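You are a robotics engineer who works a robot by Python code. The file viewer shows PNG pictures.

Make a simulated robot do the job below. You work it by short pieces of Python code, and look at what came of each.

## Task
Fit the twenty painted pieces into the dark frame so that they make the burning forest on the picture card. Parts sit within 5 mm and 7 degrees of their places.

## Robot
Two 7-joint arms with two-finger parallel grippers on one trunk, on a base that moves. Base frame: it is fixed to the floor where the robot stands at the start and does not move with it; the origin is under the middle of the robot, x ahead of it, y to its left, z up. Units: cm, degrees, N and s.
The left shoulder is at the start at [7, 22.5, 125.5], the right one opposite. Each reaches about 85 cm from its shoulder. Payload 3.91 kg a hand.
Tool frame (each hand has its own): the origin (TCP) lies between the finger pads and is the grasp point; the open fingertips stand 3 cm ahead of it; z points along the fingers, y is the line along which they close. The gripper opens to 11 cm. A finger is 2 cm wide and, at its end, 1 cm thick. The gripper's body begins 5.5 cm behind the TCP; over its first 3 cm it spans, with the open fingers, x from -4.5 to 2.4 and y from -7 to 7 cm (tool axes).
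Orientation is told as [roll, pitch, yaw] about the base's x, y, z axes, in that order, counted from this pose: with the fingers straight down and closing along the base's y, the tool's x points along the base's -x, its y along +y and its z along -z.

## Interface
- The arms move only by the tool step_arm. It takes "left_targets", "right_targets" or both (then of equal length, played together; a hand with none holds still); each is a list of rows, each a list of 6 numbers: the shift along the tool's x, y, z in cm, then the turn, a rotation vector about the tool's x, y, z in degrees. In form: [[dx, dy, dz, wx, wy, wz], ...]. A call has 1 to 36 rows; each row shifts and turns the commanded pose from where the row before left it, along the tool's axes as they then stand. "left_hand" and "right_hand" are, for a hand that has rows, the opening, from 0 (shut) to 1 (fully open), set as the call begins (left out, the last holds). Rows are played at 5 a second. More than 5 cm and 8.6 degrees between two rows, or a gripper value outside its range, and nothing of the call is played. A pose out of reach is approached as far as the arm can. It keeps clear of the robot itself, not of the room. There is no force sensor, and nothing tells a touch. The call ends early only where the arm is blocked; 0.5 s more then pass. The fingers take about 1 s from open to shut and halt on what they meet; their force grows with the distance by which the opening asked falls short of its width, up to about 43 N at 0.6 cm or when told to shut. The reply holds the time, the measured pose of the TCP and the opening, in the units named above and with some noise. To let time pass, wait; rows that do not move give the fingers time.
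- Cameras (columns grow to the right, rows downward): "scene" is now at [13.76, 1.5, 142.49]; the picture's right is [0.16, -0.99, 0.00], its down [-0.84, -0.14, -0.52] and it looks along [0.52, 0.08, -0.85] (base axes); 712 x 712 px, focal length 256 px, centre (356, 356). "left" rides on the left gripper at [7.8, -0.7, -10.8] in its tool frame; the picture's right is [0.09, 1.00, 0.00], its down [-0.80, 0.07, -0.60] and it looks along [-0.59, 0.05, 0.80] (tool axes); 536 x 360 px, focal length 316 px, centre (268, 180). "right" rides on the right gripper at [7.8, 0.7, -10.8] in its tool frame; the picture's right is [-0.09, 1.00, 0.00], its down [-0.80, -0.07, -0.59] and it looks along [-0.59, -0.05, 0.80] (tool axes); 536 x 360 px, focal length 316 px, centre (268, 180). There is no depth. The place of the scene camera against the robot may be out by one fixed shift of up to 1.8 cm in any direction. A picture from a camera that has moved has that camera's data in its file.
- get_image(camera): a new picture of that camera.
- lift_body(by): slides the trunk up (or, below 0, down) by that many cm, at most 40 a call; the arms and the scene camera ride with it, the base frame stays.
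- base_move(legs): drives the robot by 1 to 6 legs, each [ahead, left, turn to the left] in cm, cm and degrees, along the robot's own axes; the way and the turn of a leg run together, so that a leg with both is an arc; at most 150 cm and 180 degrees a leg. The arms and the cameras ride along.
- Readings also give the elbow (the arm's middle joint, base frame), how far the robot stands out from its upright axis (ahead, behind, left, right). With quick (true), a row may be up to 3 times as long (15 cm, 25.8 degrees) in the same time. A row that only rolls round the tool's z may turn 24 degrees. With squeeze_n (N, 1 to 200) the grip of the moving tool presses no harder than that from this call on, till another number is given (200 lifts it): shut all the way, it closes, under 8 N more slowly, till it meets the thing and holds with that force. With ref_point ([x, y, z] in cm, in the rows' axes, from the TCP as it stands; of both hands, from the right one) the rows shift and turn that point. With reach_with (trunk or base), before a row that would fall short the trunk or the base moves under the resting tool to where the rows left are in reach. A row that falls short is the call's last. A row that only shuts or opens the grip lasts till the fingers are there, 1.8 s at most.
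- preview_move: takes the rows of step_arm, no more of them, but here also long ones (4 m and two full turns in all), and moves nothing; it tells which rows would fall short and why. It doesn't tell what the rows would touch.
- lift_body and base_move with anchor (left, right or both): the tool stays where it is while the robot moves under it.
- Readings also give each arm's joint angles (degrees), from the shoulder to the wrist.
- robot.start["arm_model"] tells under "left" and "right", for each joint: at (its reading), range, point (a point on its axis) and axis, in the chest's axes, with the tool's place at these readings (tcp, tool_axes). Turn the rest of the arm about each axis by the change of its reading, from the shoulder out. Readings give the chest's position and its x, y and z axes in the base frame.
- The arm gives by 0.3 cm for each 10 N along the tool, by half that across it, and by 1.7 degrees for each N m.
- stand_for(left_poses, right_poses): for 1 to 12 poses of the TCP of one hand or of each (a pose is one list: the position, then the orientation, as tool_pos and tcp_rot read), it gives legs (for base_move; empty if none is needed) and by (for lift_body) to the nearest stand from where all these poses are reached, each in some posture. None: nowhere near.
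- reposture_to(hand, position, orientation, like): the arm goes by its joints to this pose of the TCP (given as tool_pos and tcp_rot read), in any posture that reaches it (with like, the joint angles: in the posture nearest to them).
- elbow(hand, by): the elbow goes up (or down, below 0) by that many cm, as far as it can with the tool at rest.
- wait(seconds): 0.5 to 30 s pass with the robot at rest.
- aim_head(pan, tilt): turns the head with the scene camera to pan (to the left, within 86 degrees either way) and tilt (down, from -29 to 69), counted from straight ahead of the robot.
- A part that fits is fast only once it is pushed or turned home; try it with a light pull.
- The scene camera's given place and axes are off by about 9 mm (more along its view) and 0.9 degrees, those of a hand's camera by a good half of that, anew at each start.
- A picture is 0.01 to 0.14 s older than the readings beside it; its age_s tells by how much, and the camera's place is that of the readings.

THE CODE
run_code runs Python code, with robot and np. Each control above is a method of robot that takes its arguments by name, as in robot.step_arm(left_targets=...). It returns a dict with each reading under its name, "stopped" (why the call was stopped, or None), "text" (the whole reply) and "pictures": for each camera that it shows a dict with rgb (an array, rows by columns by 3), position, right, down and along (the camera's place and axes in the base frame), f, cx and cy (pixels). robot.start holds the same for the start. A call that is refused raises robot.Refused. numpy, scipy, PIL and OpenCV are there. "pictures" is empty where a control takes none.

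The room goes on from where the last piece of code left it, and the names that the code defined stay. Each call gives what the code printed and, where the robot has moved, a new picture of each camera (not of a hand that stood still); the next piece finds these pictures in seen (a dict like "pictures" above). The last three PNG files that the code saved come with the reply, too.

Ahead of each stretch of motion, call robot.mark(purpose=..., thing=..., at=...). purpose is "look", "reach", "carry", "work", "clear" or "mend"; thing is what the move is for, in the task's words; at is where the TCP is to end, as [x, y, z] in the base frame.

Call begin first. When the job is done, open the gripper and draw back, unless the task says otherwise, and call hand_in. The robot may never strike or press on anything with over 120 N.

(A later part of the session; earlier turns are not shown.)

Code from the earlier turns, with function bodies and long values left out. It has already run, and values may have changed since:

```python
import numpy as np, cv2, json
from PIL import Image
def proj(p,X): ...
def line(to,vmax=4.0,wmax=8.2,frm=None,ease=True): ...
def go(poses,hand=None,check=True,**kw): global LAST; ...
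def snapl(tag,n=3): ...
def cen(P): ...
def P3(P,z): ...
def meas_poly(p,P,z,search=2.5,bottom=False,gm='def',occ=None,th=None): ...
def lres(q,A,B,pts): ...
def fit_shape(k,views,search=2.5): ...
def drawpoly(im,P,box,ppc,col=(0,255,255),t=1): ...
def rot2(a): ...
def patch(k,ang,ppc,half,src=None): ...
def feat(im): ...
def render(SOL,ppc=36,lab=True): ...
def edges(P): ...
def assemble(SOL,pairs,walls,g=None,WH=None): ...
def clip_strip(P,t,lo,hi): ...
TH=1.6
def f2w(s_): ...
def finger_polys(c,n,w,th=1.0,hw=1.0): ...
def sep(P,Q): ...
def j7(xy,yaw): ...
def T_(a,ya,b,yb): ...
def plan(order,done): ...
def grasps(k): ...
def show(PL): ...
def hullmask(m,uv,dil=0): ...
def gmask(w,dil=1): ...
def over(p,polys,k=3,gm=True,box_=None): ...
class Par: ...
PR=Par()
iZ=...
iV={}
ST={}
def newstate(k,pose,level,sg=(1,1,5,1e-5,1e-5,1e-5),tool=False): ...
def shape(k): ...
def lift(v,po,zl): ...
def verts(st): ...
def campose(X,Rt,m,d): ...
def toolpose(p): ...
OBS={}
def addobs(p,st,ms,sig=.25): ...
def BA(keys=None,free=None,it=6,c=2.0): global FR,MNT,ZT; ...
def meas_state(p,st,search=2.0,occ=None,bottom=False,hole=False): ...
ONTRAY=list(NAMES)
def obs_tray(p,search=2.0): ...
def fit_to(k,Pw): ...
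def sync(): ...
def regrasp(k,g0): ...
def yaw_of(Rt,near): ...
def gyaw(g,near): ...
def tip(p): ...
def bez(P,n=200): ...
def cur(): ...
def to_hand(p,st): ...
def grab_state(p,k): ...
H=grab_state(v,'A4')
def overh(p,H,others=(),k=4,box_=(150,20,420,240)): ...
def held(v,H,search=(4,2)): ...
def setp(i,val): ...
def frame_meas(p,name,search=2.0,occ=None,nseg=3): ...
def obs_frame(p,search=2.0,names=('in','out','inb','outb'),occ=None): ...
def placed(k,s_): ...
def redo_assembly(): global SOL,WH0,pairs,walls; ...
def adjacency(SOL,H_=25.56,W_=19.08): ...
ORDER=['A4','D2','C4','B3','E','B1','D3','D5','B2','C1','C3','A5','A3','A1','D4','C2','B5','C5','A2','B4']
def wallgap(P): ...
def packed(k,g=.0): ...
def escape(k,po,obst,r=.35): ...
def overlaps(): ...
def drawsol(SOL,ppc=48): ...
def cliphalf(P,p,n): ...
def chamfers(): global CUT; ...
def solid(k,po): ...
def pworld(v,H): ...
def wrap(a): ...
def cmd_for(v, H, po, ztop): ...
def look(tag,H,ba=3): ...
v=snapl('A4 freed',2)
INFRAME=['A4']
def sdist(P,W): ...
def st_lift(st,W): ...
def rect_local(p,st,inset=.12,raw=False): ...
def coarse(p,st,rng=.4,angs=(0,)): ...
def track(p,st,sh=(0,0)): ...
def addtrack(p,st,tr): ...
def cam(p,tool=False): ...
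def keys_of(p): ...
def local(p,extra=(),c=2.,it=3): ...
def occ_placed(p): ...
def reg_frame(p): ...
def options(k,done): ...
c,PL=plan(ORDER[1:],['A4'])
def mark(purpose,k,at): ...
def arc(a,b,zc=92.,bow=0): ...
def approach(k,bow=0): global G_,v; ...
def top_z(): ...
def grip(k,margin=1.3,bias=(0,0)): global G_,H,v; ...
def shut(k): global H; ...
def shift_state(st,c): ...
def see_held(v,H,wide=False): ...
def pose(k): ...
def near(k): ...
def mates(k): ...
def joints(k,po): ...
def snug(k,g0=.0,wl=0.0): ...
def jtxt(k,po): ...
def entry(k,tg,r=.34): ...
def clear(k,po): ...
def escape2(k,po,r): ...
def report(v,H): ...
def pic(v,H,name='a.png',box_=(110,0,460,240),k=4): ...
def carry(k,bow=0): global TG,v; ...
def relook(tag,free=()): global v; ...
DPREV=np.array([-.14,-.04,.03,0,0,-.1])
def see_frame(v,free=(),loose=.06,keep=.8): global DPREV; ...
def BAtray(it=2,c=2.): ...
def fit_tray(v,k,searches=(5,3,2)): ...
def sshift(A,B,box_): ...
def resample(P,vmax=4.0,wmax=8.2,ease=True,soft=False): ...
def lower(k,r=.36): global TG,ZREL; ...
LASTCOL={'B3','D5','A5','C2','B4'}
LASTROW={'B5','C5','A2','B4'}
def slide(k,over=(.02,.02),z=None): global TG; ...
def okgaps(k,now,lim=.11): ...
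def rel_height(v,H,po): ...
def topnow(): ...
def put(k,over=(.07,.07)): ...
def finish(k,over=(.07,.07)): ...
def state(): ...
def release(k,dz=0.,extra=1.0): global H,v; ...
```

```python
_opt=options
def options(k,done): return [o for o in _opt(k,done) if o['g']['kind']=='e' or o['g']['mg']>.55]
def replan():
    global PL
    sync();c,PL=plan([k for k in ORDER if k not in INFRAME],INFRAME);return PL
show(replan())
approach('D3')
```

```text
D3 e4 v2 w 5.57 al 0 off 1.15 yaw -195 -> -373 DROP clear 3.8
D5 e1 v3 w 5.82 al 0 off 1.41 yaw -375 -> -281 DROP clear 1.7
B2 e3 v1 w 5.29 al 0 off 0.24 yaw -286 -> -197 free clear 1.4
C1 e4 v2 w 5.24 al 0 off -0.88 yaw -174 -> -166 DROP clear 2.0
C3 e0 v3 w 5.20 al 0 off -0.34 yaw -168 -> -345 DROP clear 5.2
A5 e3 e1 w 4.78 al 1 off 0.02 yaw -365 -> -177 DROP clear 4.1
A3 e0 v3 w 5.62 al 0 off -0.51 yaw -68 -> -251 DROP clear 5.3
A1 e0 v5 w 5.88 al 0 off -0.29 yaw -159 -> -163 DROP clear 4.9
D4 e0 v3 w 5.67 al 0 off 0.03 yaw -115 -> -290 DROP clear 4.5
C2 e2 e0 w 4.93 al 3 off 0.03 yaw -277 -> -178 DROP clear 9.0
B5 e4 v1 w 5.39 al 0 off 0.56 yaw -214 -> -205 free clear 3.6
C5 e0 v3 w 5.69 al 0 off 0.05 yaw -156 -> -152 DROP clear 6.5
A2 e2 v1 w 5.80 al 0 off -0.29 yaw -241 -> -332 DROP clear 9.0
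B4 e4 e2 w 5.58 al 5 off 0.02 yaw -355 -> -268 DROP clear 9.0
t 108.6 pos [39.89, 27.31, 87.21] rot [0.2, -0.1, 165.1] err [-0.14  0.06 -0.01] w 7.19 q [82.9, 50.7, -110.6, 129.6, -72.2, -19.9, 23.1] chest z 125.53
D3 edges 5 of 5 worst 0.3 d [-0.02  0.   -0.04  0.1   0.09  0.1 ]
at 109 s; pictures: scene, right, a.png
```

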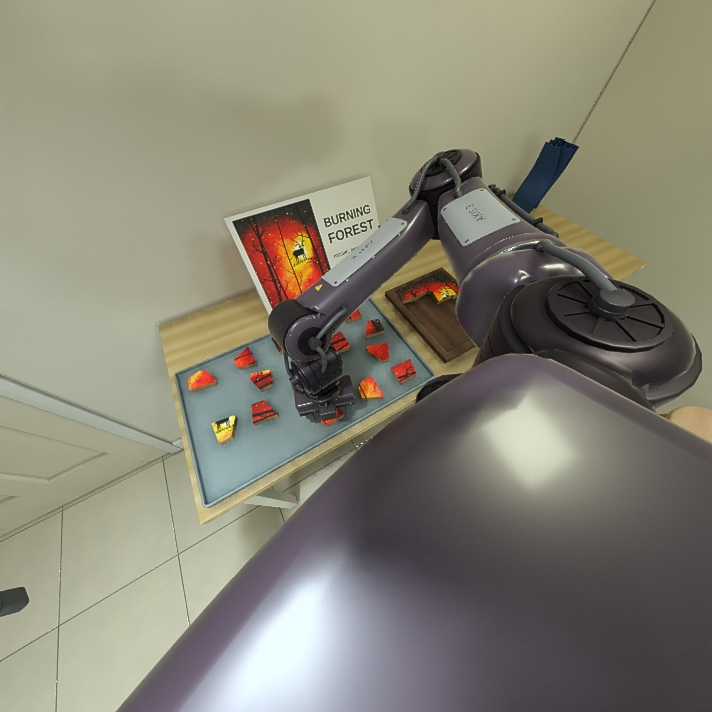

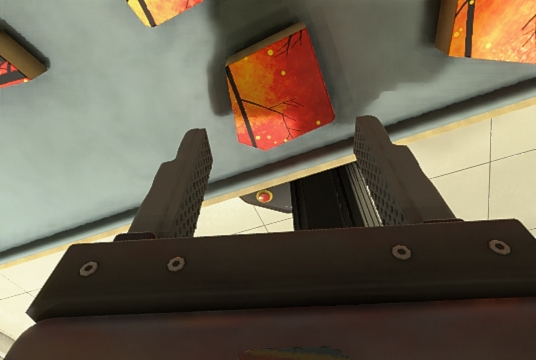

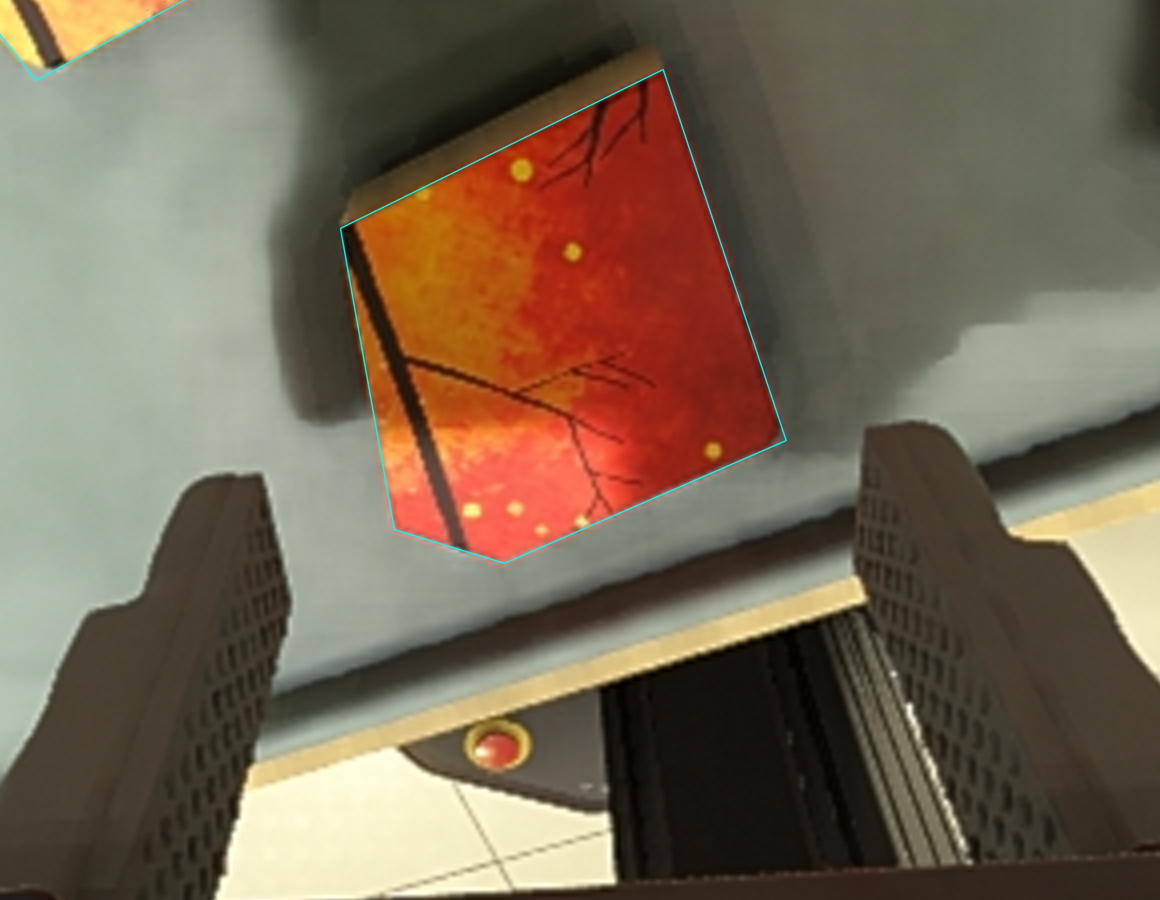

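```python
grip('D3');carry('D3');put('D3');state()
```

```text
t 109.7 pos [39.91, 26.99, 84.68] rot [0.3, -0.2, 165.7] err [-0.18  0.05 -0.1 ] w 6.89 q [80.4, 50.4, -113.5, 126.4, -67.9, -22.8, 18.9] chest z 125.68
D3 edges 5 of 5 worst 0.17 d [-0.01 -0.07  0.05  0.01  0.09  0.01]
grip error [-0.03 -0.1  -0.01 -0.13]
t 111.5 pos [39.94, 27.0, 84.7] rot [0.1, -0.3, 166.3] err [-0.15  0.06 -0.08] w 5.41 q [80.3, 50.7, -113.4, 126.5, -67.7, -22.8, 18.0] chest z 125.68
width 5.41 expected 5.56
target [  59.56  -15.45 -178.73] packed [  59.64  -15.53 -178.25] entry clear 0.14 B1 [-0.    0.01] C4 [-0.    0.01] D2 [0.03 0.  ]
t 117.7 pos [60.4, -15.05, 87.78] rot [-0.1, 0.2, -13.0] err [-0.2  -0.1  -0.14] w 5.41 q [77.6, 89.1, -100.8, 70.9, -68.0, 7.1, 107.9] chest z 125.65
   in hand (np.float32(0.9589493), np.float64(0.0), np.float64(-0.125), np.float64(0.0))
   seen {'D2': (31, 0.1), 'C4': (30, 0.09), 'E': (45, 0.05), 'B1': (26, 0.07)} moved {'E': [0.01, -0.03, 0.01]} frame [0.3 0.1 0.4 0.3 0.3 0.2 0.3 0.4] d [-0.28  0.1  -0.05 -0.11  0.05  0.1 ]
   D3 above [  58.94  -14.99 -178.65] top 85.14..85.21 tips 84.73 clear 0.32 | B1 [0.32 0.33] C4 [0.55 0.57] D2 [0.81 0.79] | hand [  -1.13   -0.29 -165.75   -2.57   -0.34   -0.16]
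lower by [ 0.37 -0.22 -1.47 -0.02] entry clear 0.15 aim [  59.31  -15.21 -178.68]
t 118.8 pos [60.74, -15.1, 86.2] rot [-0.1, 0.2, -13.1] err [-0.23  0.07 -0.25] w 5.41 q [75.7, 87.1, -101.8, 68.6, -65.4, 8.5, 108.2] chest z 125.65
   seen {'D2': (21, 0.09), 'C4': (32, 0.07), 'E': (47, 0.05), 'B1': (32, 0.06)} moved {} frame [0.2 0.2 0.3 0.2 0.3 0.2 0.3 0.2] d [-0.25  0.06  0.09 -0.04  0.07  0.2 ]
   D3 low [  59.31  -15.07 -178.64] top 83.69..83.76 tips 83.29 clear 0.05 | B1 [0.34 0.34] C4 [0.19 0.22] D2 [0.48 0.45] | hand [  -1.13   -0.29 -165.75   -2.57   -0.35   -0.16]
slide by [ 0.35 -0.48 -0.03 -0.03] extra [ 0.11 -0.1 ]
t 119.8 pos [60.91, -15.54, 86.36] rot [0.0, 0.4, -12.9] err [-0.41  0.11 -0.06] w 5.41 q [75.5, 86.2, -101.7, 66.4, -65.7, 9.5, 107.0] chest z 125.6
   seen {'D2': (25, 0.09), 'C4': (32, 0.1), 'B3': (12, 0.1), 'E': (42, 0.04), 'B1': (29, 0.04)} moved {'D2': [0.02, -0.03, -0.02], 'B3': [0.03, 0.17, 0.02], 'B1': [-0.0, -0.04, -0.15]} frame [0.2 0.2 0.1 0.2 0.1 0.1 0.2 0.1] d [-0.18  0.12 -0.01  0.1   0.13  0.07]
   D3 slid [  59.53  -15.45 -178.58] top 83.74..83.84 tips 83.35 clear 0.03 | B1 [0.05 0.07] C4 [0.03 0.06] D2 [0.1  0.08] | hand [  -1.13   -0.29 -165.75   -2.57   -0.35   -0.16]
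t 120.9 pos [61.09, -15.65, 86.29] rot [0.1, 0.1, -13.2] err [-0.23  0.   -0.13] w 6.41 q [75.5, 86.4, -101.6, 66.5, -65.3, 9.2, 107.3] chest z 125.67
   seen {'D2': (39, 0.06), 'C4': (40, 0.06), 'B3': (10, 0.06), 'E': (47, 0.04), 'B1': (25, 0.06)} moved {} frame [0.2 0.1 0.2 0.3 0.  0.1 0.1 0.1] d [-0.2   0.02  0.04 -0.02  0.12  0.07]
   D3 laid [  59.48  -15.38 -179.48] match 0.94 shift on release [-0.06  0.06 -0.9 ] dz,tilt [ 0.06 -0.21 -0.05] | B1 [0.14 0.1 ] C4 [0.1  0.07] D2 [0.2  0.15]
D2 vs packed [-0.03 -0.01 -0.01] D3 [0.15 0.2 ] A4 [-0.04 -0.01] B1 [0.1  0.08] C4 [0.02 0.02] far [0.03 0.04]
C4 vs packed [-0.06  0.03 -0.45] D2 [0.02 0.02] D3 [0.07 0.11] B3 [0.31 0.31] far [0.08 0.04]
B3 vs packed [-0.01  0.35 -0.04] C4 [0.31 0.31] far [ 0.02 -0.  ] left [0.12 0.15]
E vs packed [-0.04 -0.02 -0.42] A4 [0.03 0.01] B1 [ 0.02 -0.01] right [ 0.   -0.04]
B1 vs packed [-0.12 -0.01 -0.44] D2 [0.08 0.1 ] D3 [0.1  0.15] E [-0.01  0.02]
D3 vs packed [-0.16  0.15 -1.23] B1 [0.14 0.1 ] C4 [0.1  0.07] D2 [0.2  0.15]
at 121 s; pictures: scene, right, b.png, a.png
```

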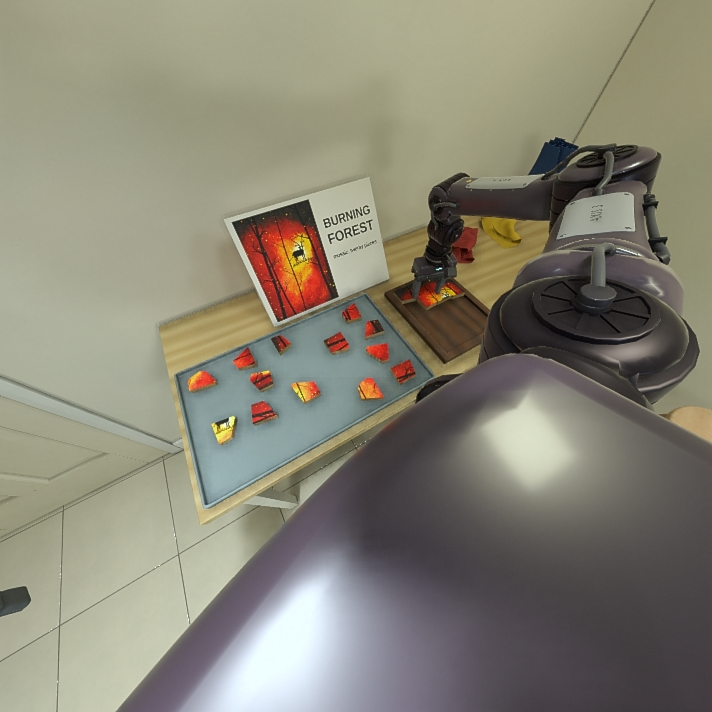

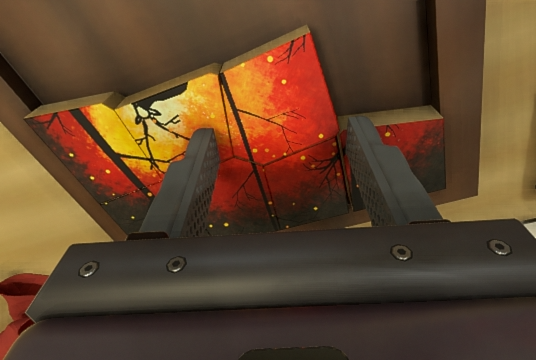

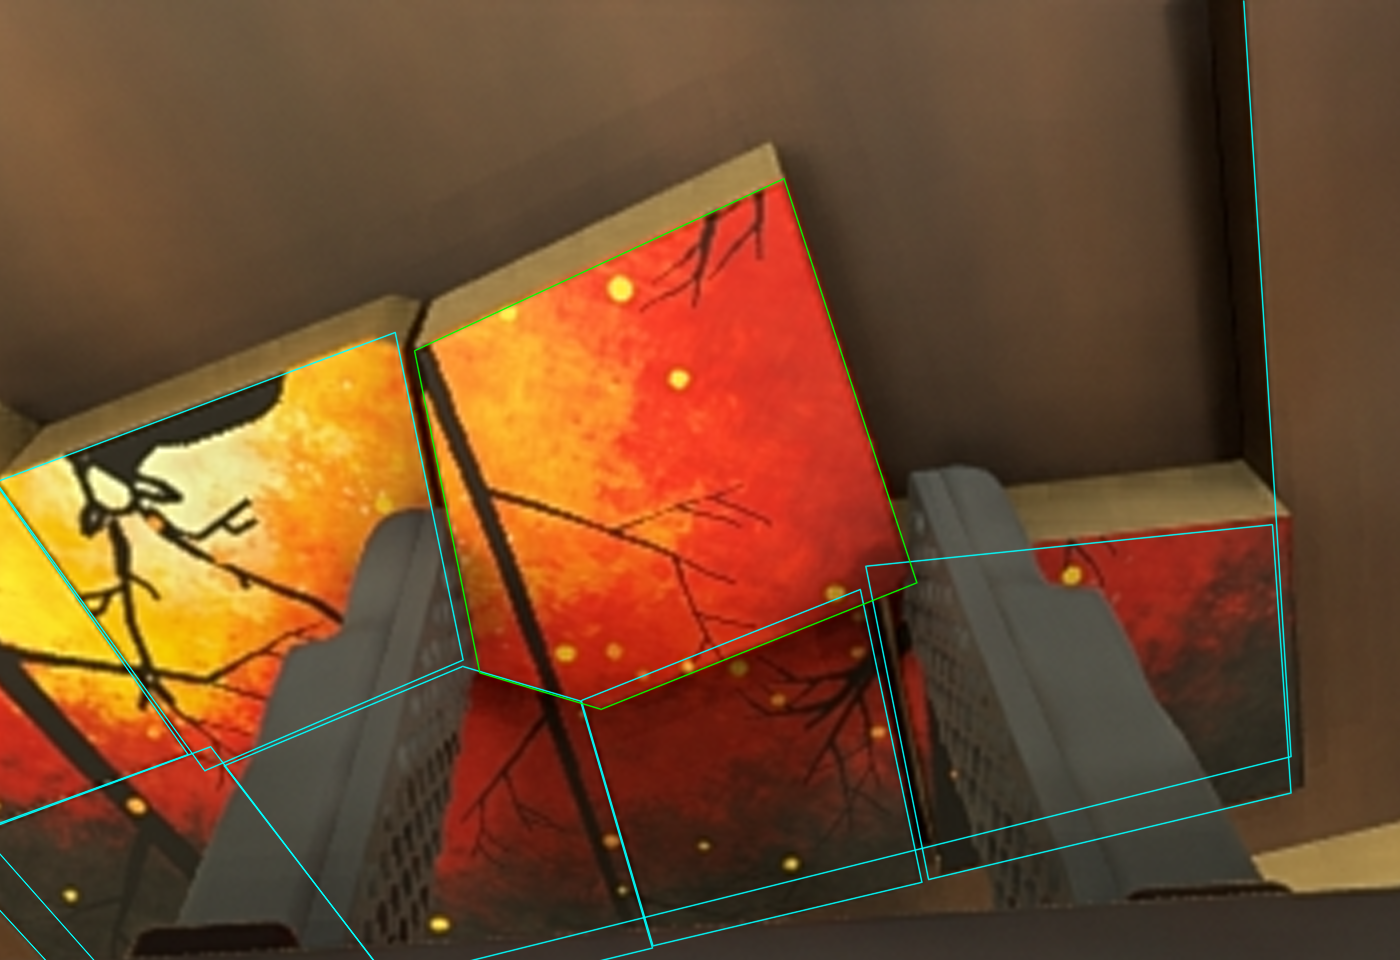

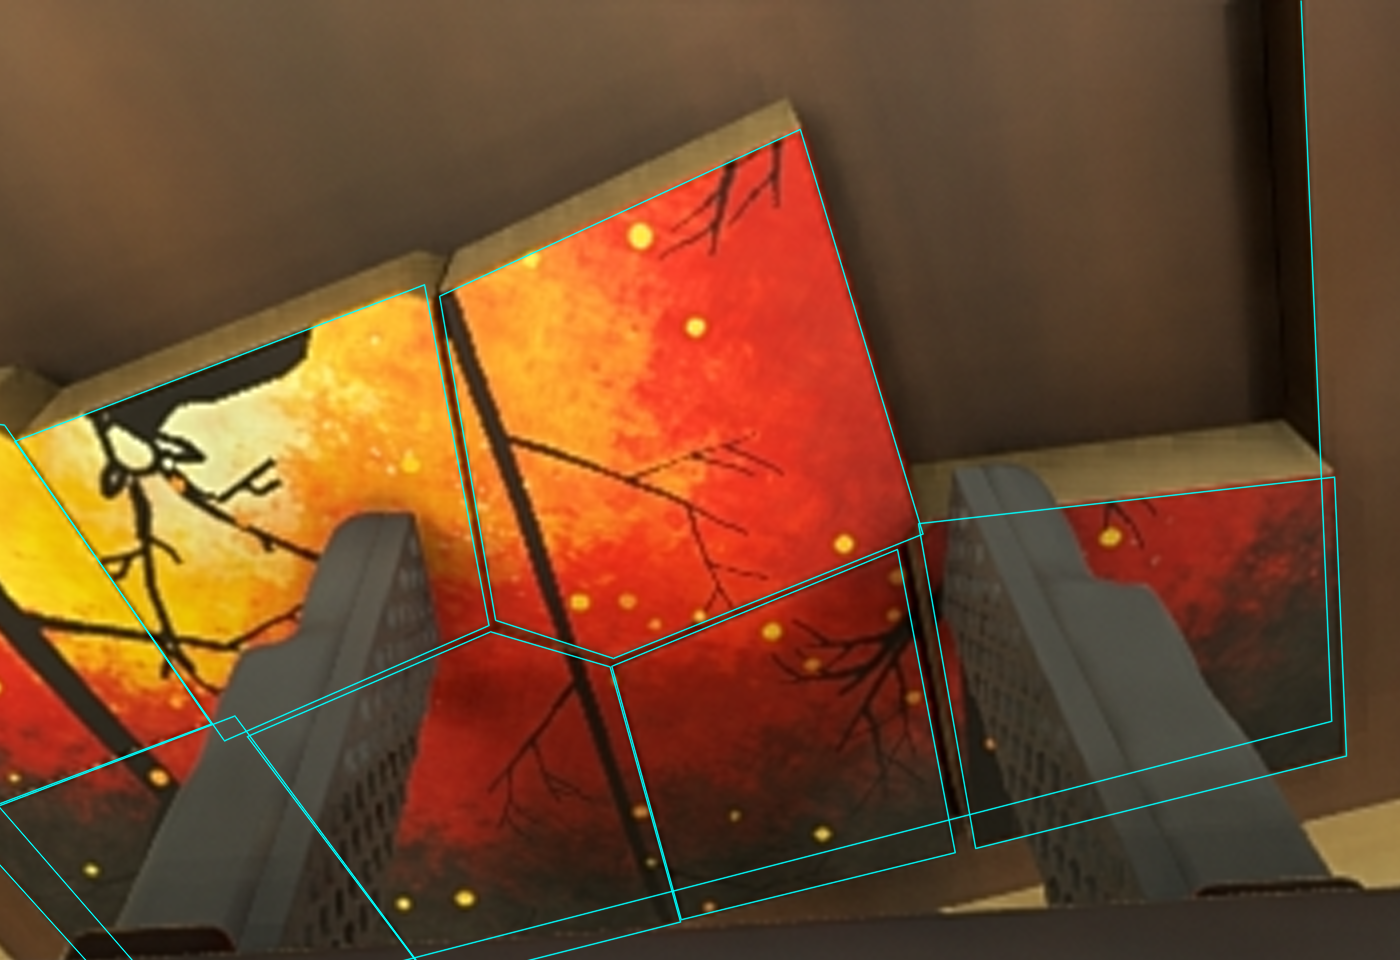

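```python
IGN=set()
def clear(k,po):
    P=solid(k,po);wg=wallgap(P);return min([sep(P,solid(o,pose(o))) for o in near(k)]+[wg[w] for w in range(4) if w not in IGN])
def lower(k,r=.38):
    global TG,ZREL,ZLOW,IGN
    IGN=set();TG=snug(k);en,c=entry(k,TG,r);ZLOW=ZREL=rel_height(v,H,TG)
    if c<.17 and k in LASTCOL|LASTROW:
        IGN={1,2};en,c=entry(k,TG,r);ZLOW=max(ZREL,PR.x[iZ['rim']]+TH+.14)
    to=cmd_for(v,H,en,ZLOW);a=cur();print('lower by',to-a,'entry clear',round(c,2),'aim',en,'z',round(ZLOW,2),round(ZREL,2))
    mark('carry',k,to);b=np.r_[to[:2],a[2]-.1,to[3]]
    go([b]+([b-[0,0,.15,0]] if np.abs(to-a)[:2].max()>.3 or abs(to-a)[3]>2 else [])+list(line(to,.7,frm=b-[0,0,.15,0])))
    return relook('low')
def slide(k,over=(.02,.02),z=None):
    global TG
    TG=snug(k,.02);pk=packed(k)+[-.07,.05,0]
    ex=np.array([np.clip(pk[0]-TG[0],0,.12)+over[0],-np.clip(TG[1]-pk[1],0,.12)-over[1]])
    to=cmd_for(v,H,TG+np.r_[ex,0],ZREL if z is None else z);a=cur();print('slide by',to-a,'extra',ex)
    mark('work',k,to)
    if a[2]-to[2]>.15: b=np.r_[to[:2],a[2],to[3]];go(list(line(b,.25))+list(line(to,.4,frm=b)))
    else: go(line(to,.22))
    return relook('slid',near(k))
def put(k,over=(.07,.07)):
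    assert np.abs(DPREV[:3]).max()<.45 and np.ptp(topnow())<.25,'odd view or tilt'
    now=lower(k);pic(v,H,'b.png')
    if topnow().mean()>ZLOW+.25 or clear(k,now)<-.04 or np.ptp(topnow())>.25: print('NOT DOWN',ZLOW);return False
    return finish(k,over)
def finish(k,over=(.07,.07)):
    global IGN
    for i in range(2):
        now=slide(k,over if i==0 else (.02,.02))
        if okgaps(k,now) and wallgap(solid(k,now))[1:3].min()>.07: IGN=set();release(k);return True
    pic(v,H);print('NOT SNUG');return False
approach('D5')
```

```text
t 123.6 pos [43.26, 5.06, 87.18] rot [0.1, 0.1, -14.8] err [-0.23 -0.11 -0.04] w 7.42 q [72.7, 101.9, -103.3, 128.6, -63.4, -15.3, 149.2] chest z 125.44
D5 edges 4 of 4 worst 0.19 d [-0.11  0.12 -0.04  0.08 -0.01  0.01]
at 124 s; pictures: scene, right, a.png
```

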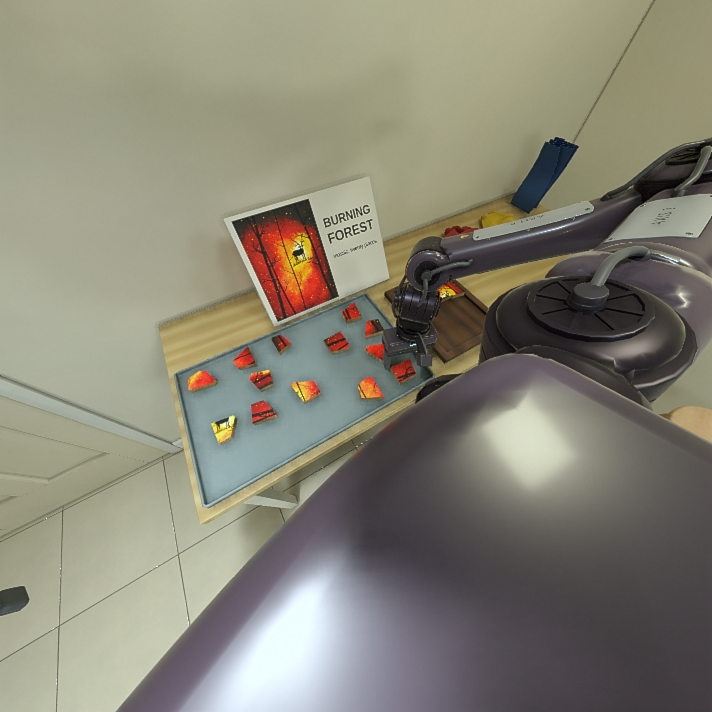

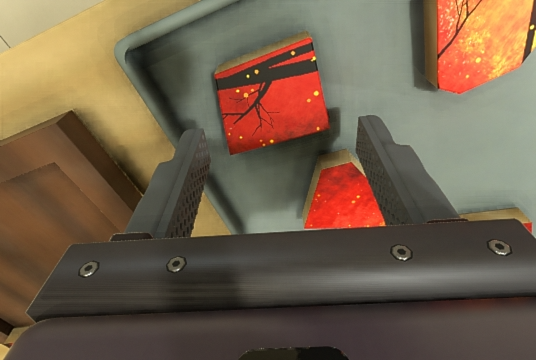

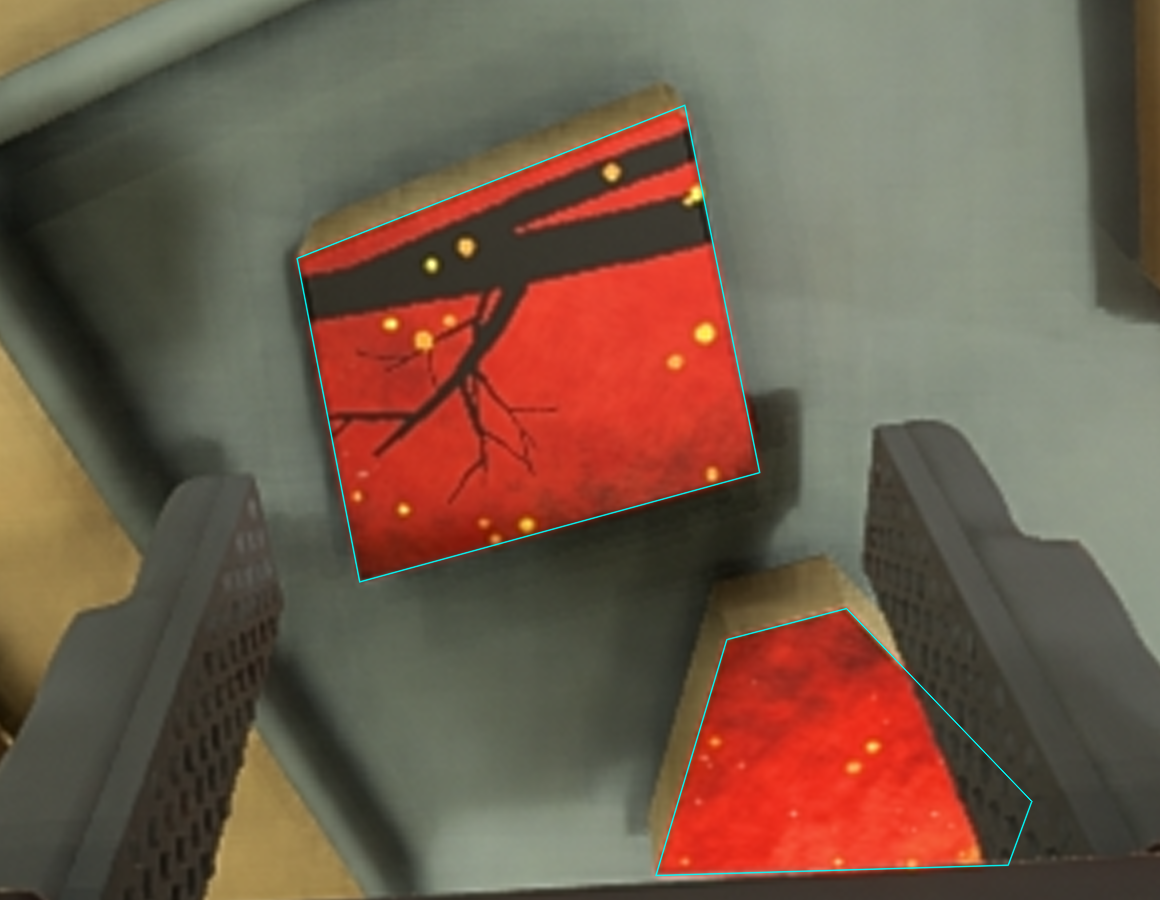

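```python
grip('D5');carry('D5');put('D5');state()
```

```text
t 124.7 pos [43.53, 5.02, 84.88] rot [0.1, 0.2, -14.8] err [-0.19  0.12  0.07] w 7.13 q [70.2, 99.1, -105.8, 125.3, -58.3, -16.7, 147.5] chest z 125.44
D5 edges 2 of 4 worst 0.12 d [-0.09  0.01 -0.09  0.01  0.08 -0.13]
grip error [ 0.06  0.12  0.05 -0.36]
Traceback (most recent call last):
  File "code65", line 2, in <module>
    grip('D5');carry('D5');put('D5');state()
    ~~~~^^^^^^
  File "code45", line 10, in grip
    Image.fromarray(overh(v,None,[verts(ST[j]) for j in ONTRAY],4,(140,10,430,235))).save('a.png');raise RuntimeError('check')
                                                                                                   ^^^^^^^^^^^^^^^^^^^^^^^^^^^
RuntimeError: check
at 125 s; pictures: scene, right, a.png
```

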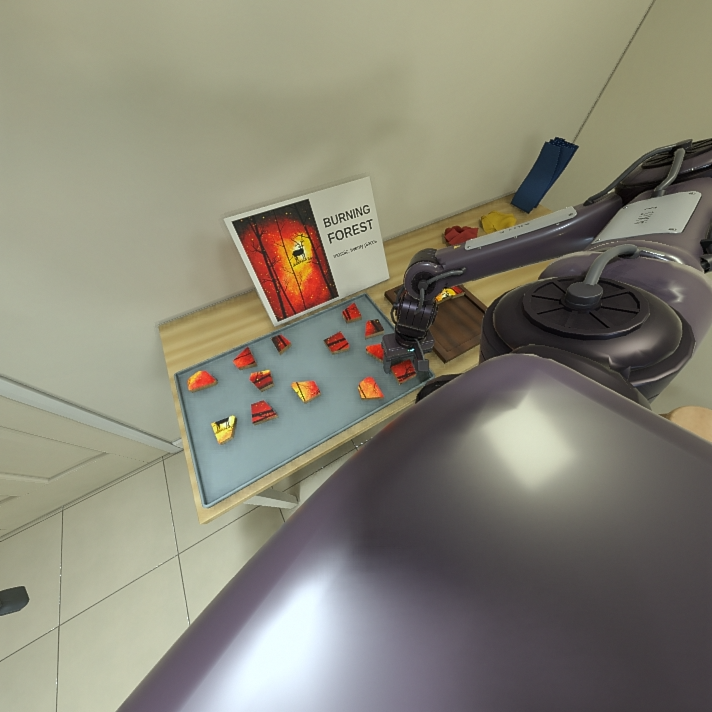

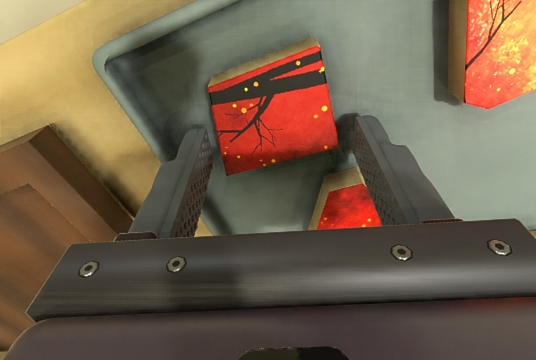

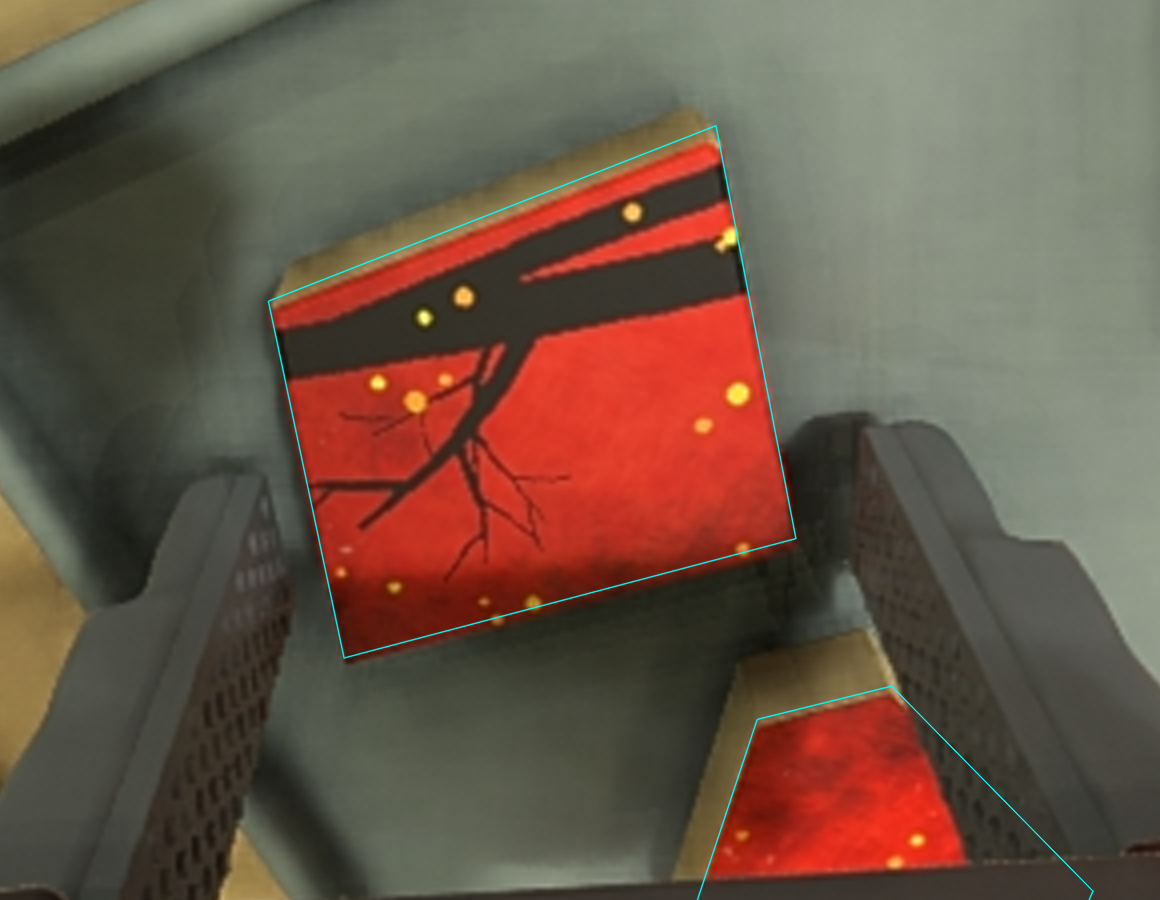

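```python
def fit_tray(v,k,searches=(5,3,2)):
    v['gm']=gmask(v['w']);cam(v);PR.sg[v['id']]=[.11,.11,.08,.13,.13,.15]
    for se in (6,)+tuple(searches):
        obs_tray(v,se)
        if se>=5: local(v,c=6)
        else: BAtray(2,2)
    sync();ob=OBS[(id(v),id(ST[k]))]
    print(k,'edges',len(ob),'of',len(iV[k]),'worst',np.round(max([np.abs(o['r']).max() for o in ob]+[0]),2),'d',PR.x[v['id']]);return len(ob)
n=fit_tray(v,'D5',(3,2));print(tip(v),G_['c'])
Image.fromarray(overh(v,None,[verts(ST[j]) for j in ONTRAY],4,(140,10,430,235))).save('c.png')
assert n==4
shut('D5');carry('D5');put('D5');state()
```

```text
D5 edges 4 of 4 worst 0.13 d [-0.18  0.03 -0.12  0.02  0.02 -0.04]
[  43.34    5.05   84.76 -374.84] [43.38  4.91]
t 126.3 pos [43.61, 4.9, 84.9] rot [-0.1, 0.1, -14.6] err [-0.11  0.    0.09] w 5.75 q [70.1, 98.9, -105.5, 125.2, -58.6, -16.7, 147.5] chest z 125.44
width 5.75 expected 5.83
target [ 59.12 -10.5   93.56] packed [ 59.17 -10.7   94.06] entry clear 0.13 B3 [ 0.02 -0.  ] D3 [-0.    0.04] left [0.33 0.26]
t 130.0 pos [58.86, -8.59, 88.0] rot [0.0, 0.0, 78.6] err [-0.15  0.19  0.03] w 5.75 q [69.9, 91.3, -91.9, 85.3, -68.1, 2.2, 27.6] chest z 125.66
   in hand (np.float32(0.9575852), np.float64(0.0), np.float64(0.125), np.float64(0.0))
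   seen {'C4': (40, 0.08), 'B3': (52, 0.08), 'D3': (24, 0.12)} moved {} frame [0.  0.  0.1 0.  0.  0. ] d [-0.14 -0.2  -0.15  0.01  0.18  0.1 ]
   D5 above [ 58.67 -10.26  93.54] top 85.23..85.24 tips 84.85 clear -0.00 | B3 [0.52 0.49] D3 [0.26 0.3 ] left [ 0.07 -0.  ] | hand [-1.45 -0.24 14.84 -2.61 -0.01 -0.03]
lower by [ 0.19  0.04 -1.27  0.02] entry clear 0.29 aim [ 58.86 -10.22  93.56] z 83.97 83.65
t 130.9 pos [59.14, -8.71, 86.51] rot [0.0, 0.0, 78.6] err [-0.07  0.03 -0.19] w 5.75 q [68.7, 90.1, -92.7, 83.9, -66.1, 2.5, 27.6] chest z 125.66
   seen {'C4': (42, 0.05), 'B3': (45, 0.06), 'D3': (20, 0.05)} moved {} frame [0.3 0.1 0.  0.1 0.  0.  0. ] d [-0.24 -0.14  0.1   0.09  0.17  0.05]
   D5 low [ 58.84 -10.31  93.49] top 83.98..84.00 tips 83.61 clear 0.19 | B3 [0.34 0.32] D3 [0.19 0.23] left [0.13 0.06] | hand [-1.45 -0.24 14.84 -2.61  0.   -0.03]
slide by [ 0.35 -0.34 -0.35  0.05] extra [ 0.07 -0.19]
t 131.9 pos [59.21, -9.02, 86.27] rot [0.0, 0.0, 78.6] err [-0.34  0.06 -0.08] w 5.75 q [68.3, 89.5, -92.8, 82.6, -65.6, 2.8, 26.9] chest z 125.67
   seen {'C4': (42, 0.05), 'B3': (43, 0.05), 'D3': (22, 0.06)} moved {'D3': [0.02, -0.06, 0.52]} frame [0.1 0.  0.1 0.1 0.  0.1 0. ] d [-0.09 -0.06  0.01  0.1   0.12  0.16]
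   D5 slid [ 59.06 -10.54  93.61] top 83.65..83.67 tips 83.28 clear 0.03 | B3 [0.08 0.06] D3 [0.03 0.03] left [0.36 0.3 ] | hand [-1.45 -0.24 14.84 -2.61  0.   -0.03]
t 133.0 pos [59.31, -9.03, 86.25] rot [0.0, 0.0, 78.6] err [-0.24  0.05 -0.1 ] w 6.78 q [68.3, 89.4, -92.8, 82.4, -65.6, 2.9, 26.8] chest z 125.66
   seen {'C4': (42, 0.05), 'B3': (36, 0.04), 'D3': (30, 0.04)} moved {'B3': [-0.04, -0.02, 0.1]} frame [0.1 0.  0.1 0.  0.  0.1 0.1] d [-0.11 -0.11  0.01  0.1   0.14  0.17]
   D5 laid [ 59.05 -10.56  93.8 ] match 0.95 shift on release [-0.01 -0.02  0.2 ] dz,tilt [ 0.02  0.11 -0.19] | B3 [0.05 0.04] D3 [-0.01  0.  ] left [0.36 0.32]
C4 vs packed [-0.05  0.09 -0.32] D2 [0.07 0.09] D3 [0.06 0.06] B3 [0.2  0.21] far [0.06 0.03]
B3 vs packed [-0.05  0.31  0.02] C4 [0.21 0.2 ] D5 [0.04 0.05] far [0.05 0.03] left [0.16 0.19]
E vs packed [-0.04 -0.01 -0.45] A4 [0.04 0.02] B1 [ 0.03 -0.01] right [ 0.01 -0.04]
B1 vs packed [-0.11  0.01 -0.27] D2 [0.08 0.11] D3 [0.1 0.1] E [-0.    0.04]
D3 vs packed [-0.11  0.12 -0.43] D5 [ 0.   -0.01] B1 [0.1 0.1] C4 [0.06 0.06] D2 [0.14 0.11]
D5 vs packed [-0.12  0.14 -0.25] B3 [0.05 0.04] D3 [-0.01  0.  ] left [0.36 0.32]
at 133 s; pictures: scene, right, c.png, b.png, a.png
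```

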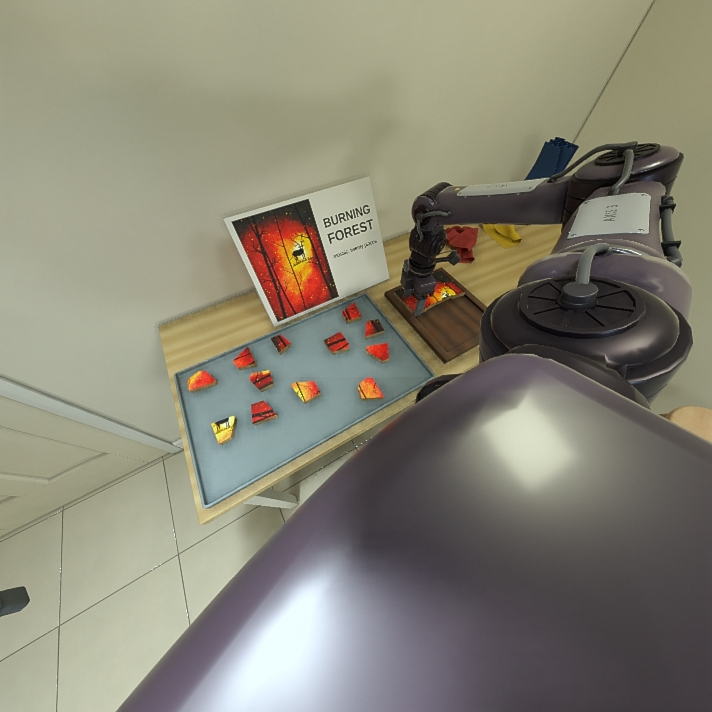

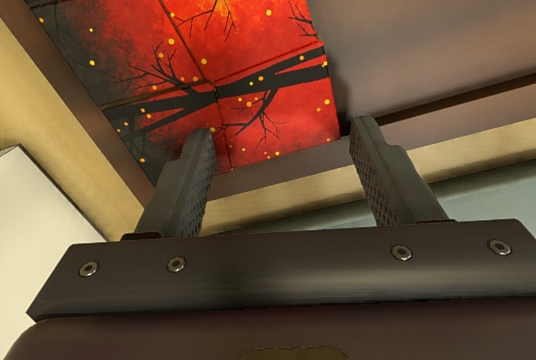

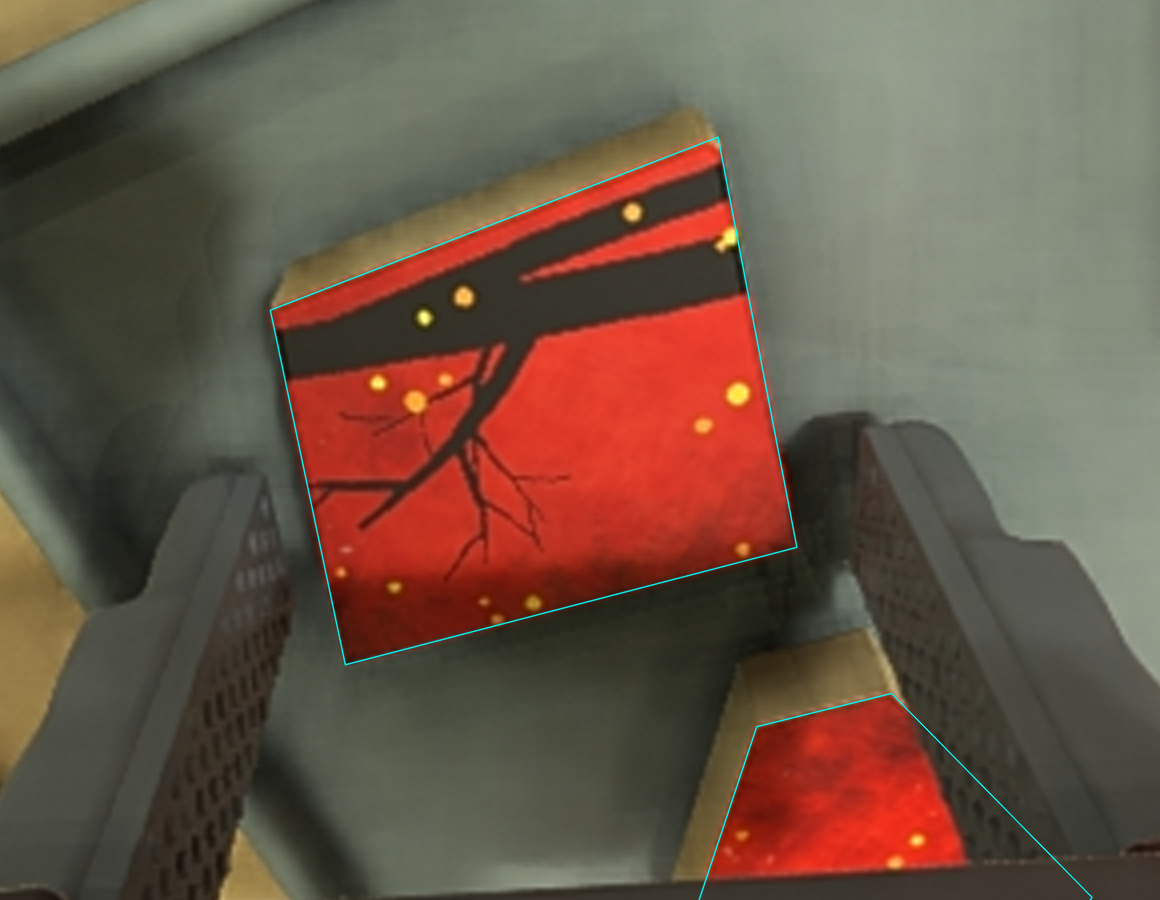

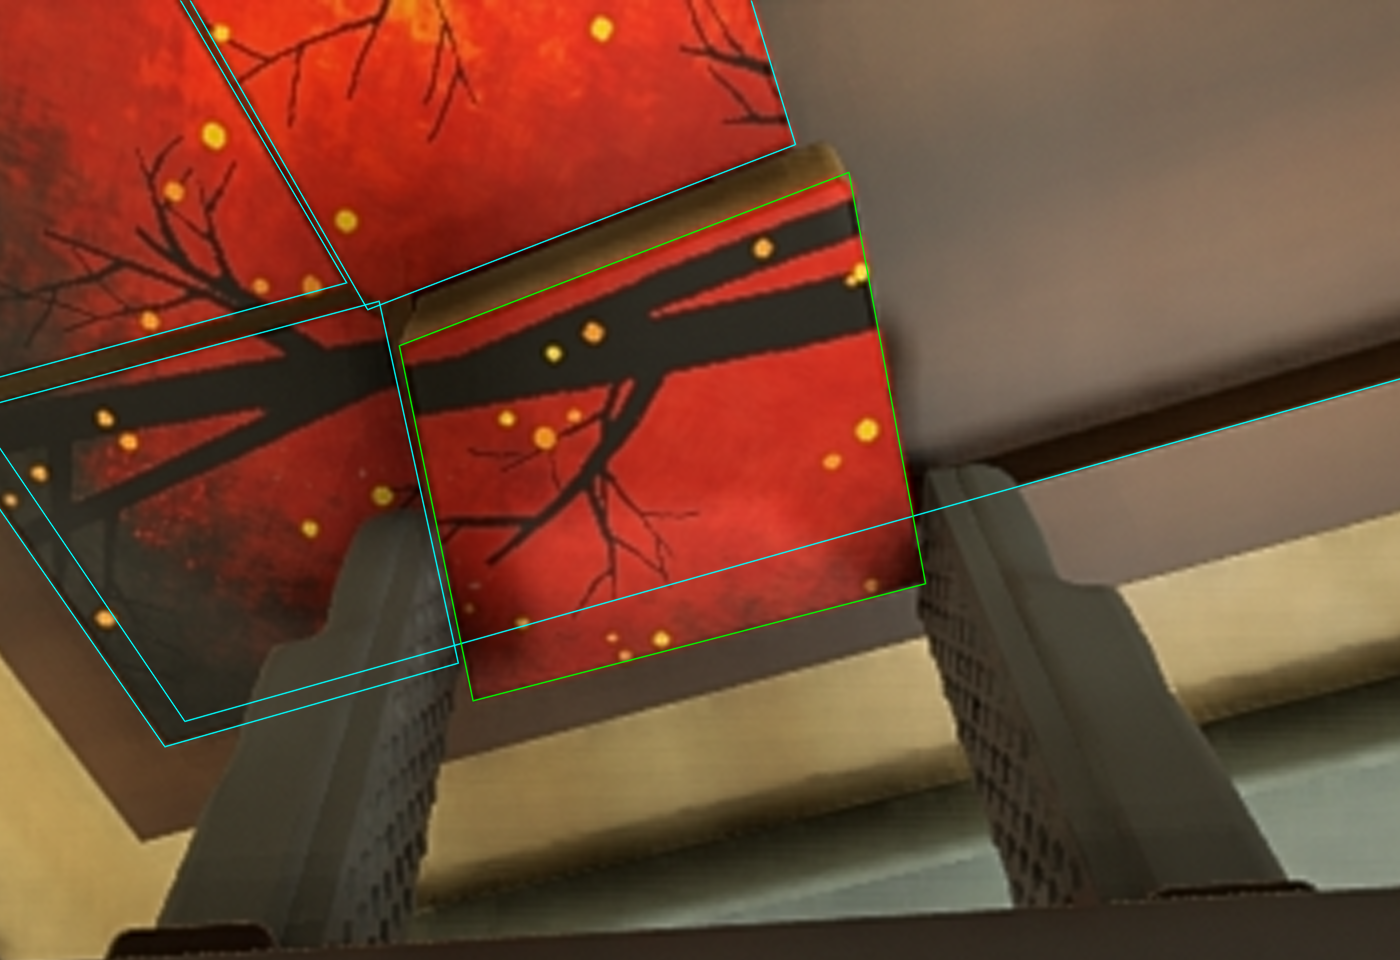

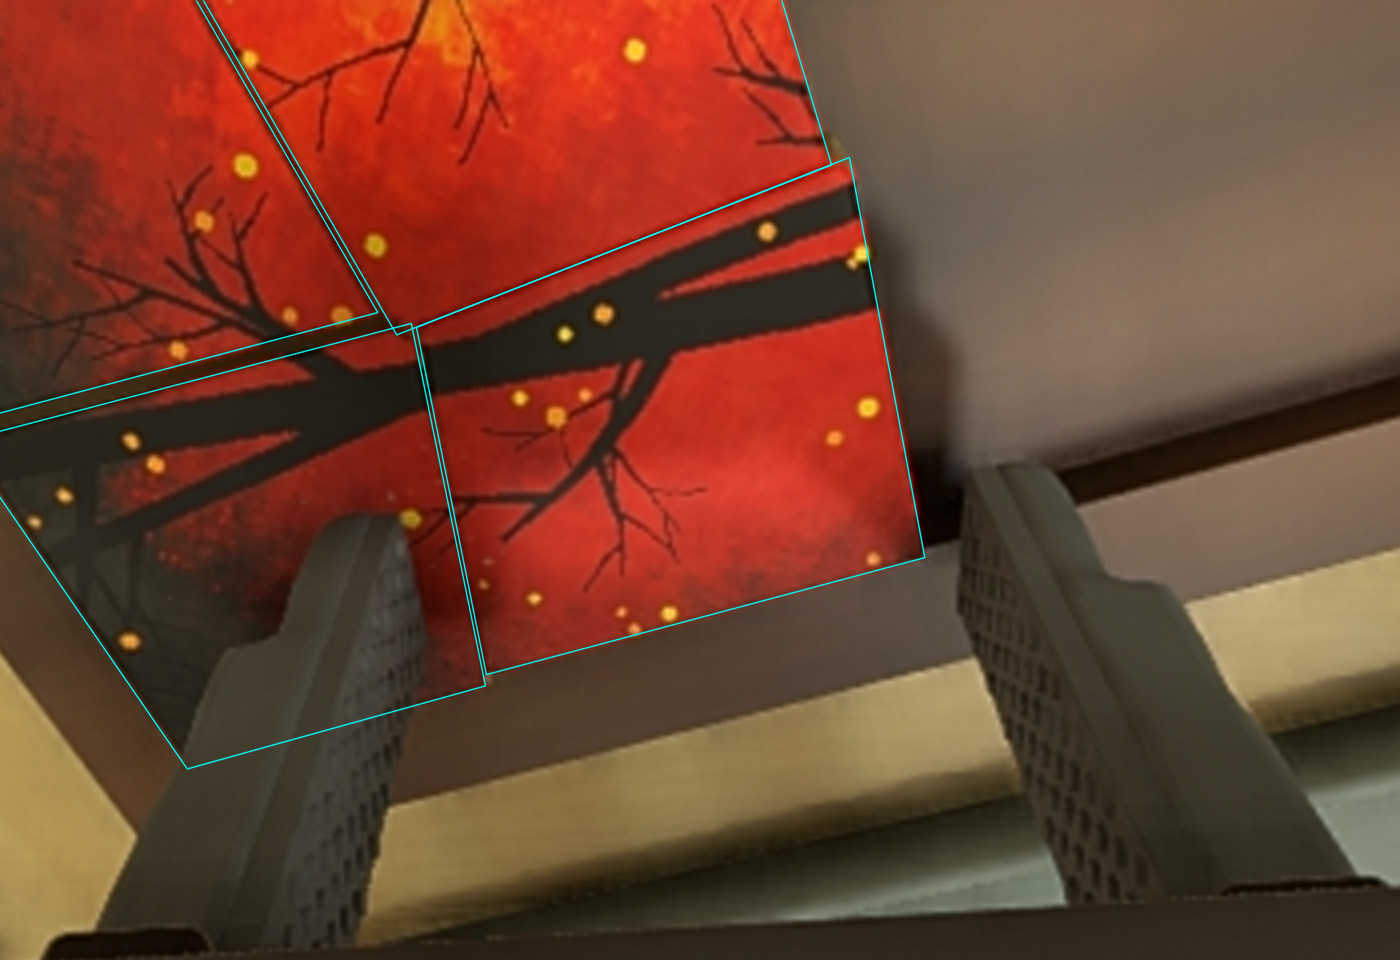

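```python
replan();approach('B2')
```

```text
t 137.3 pos [57.2, 39.45, 87.15] rot [0.0, 0.0, 74.2] err [-0.13  0.03 -0.07] w 6.86 q [88.4, 26.2, -110.9, 84.3, -68.2, 0.5, 96.1] chest z 125.77
B2 edges 4 of 5 worst 0.25 d [-0.1  -0.09 -0.03  0.08  0.07  0.01]
at 137 s; pictures: scene, right, a.png
```

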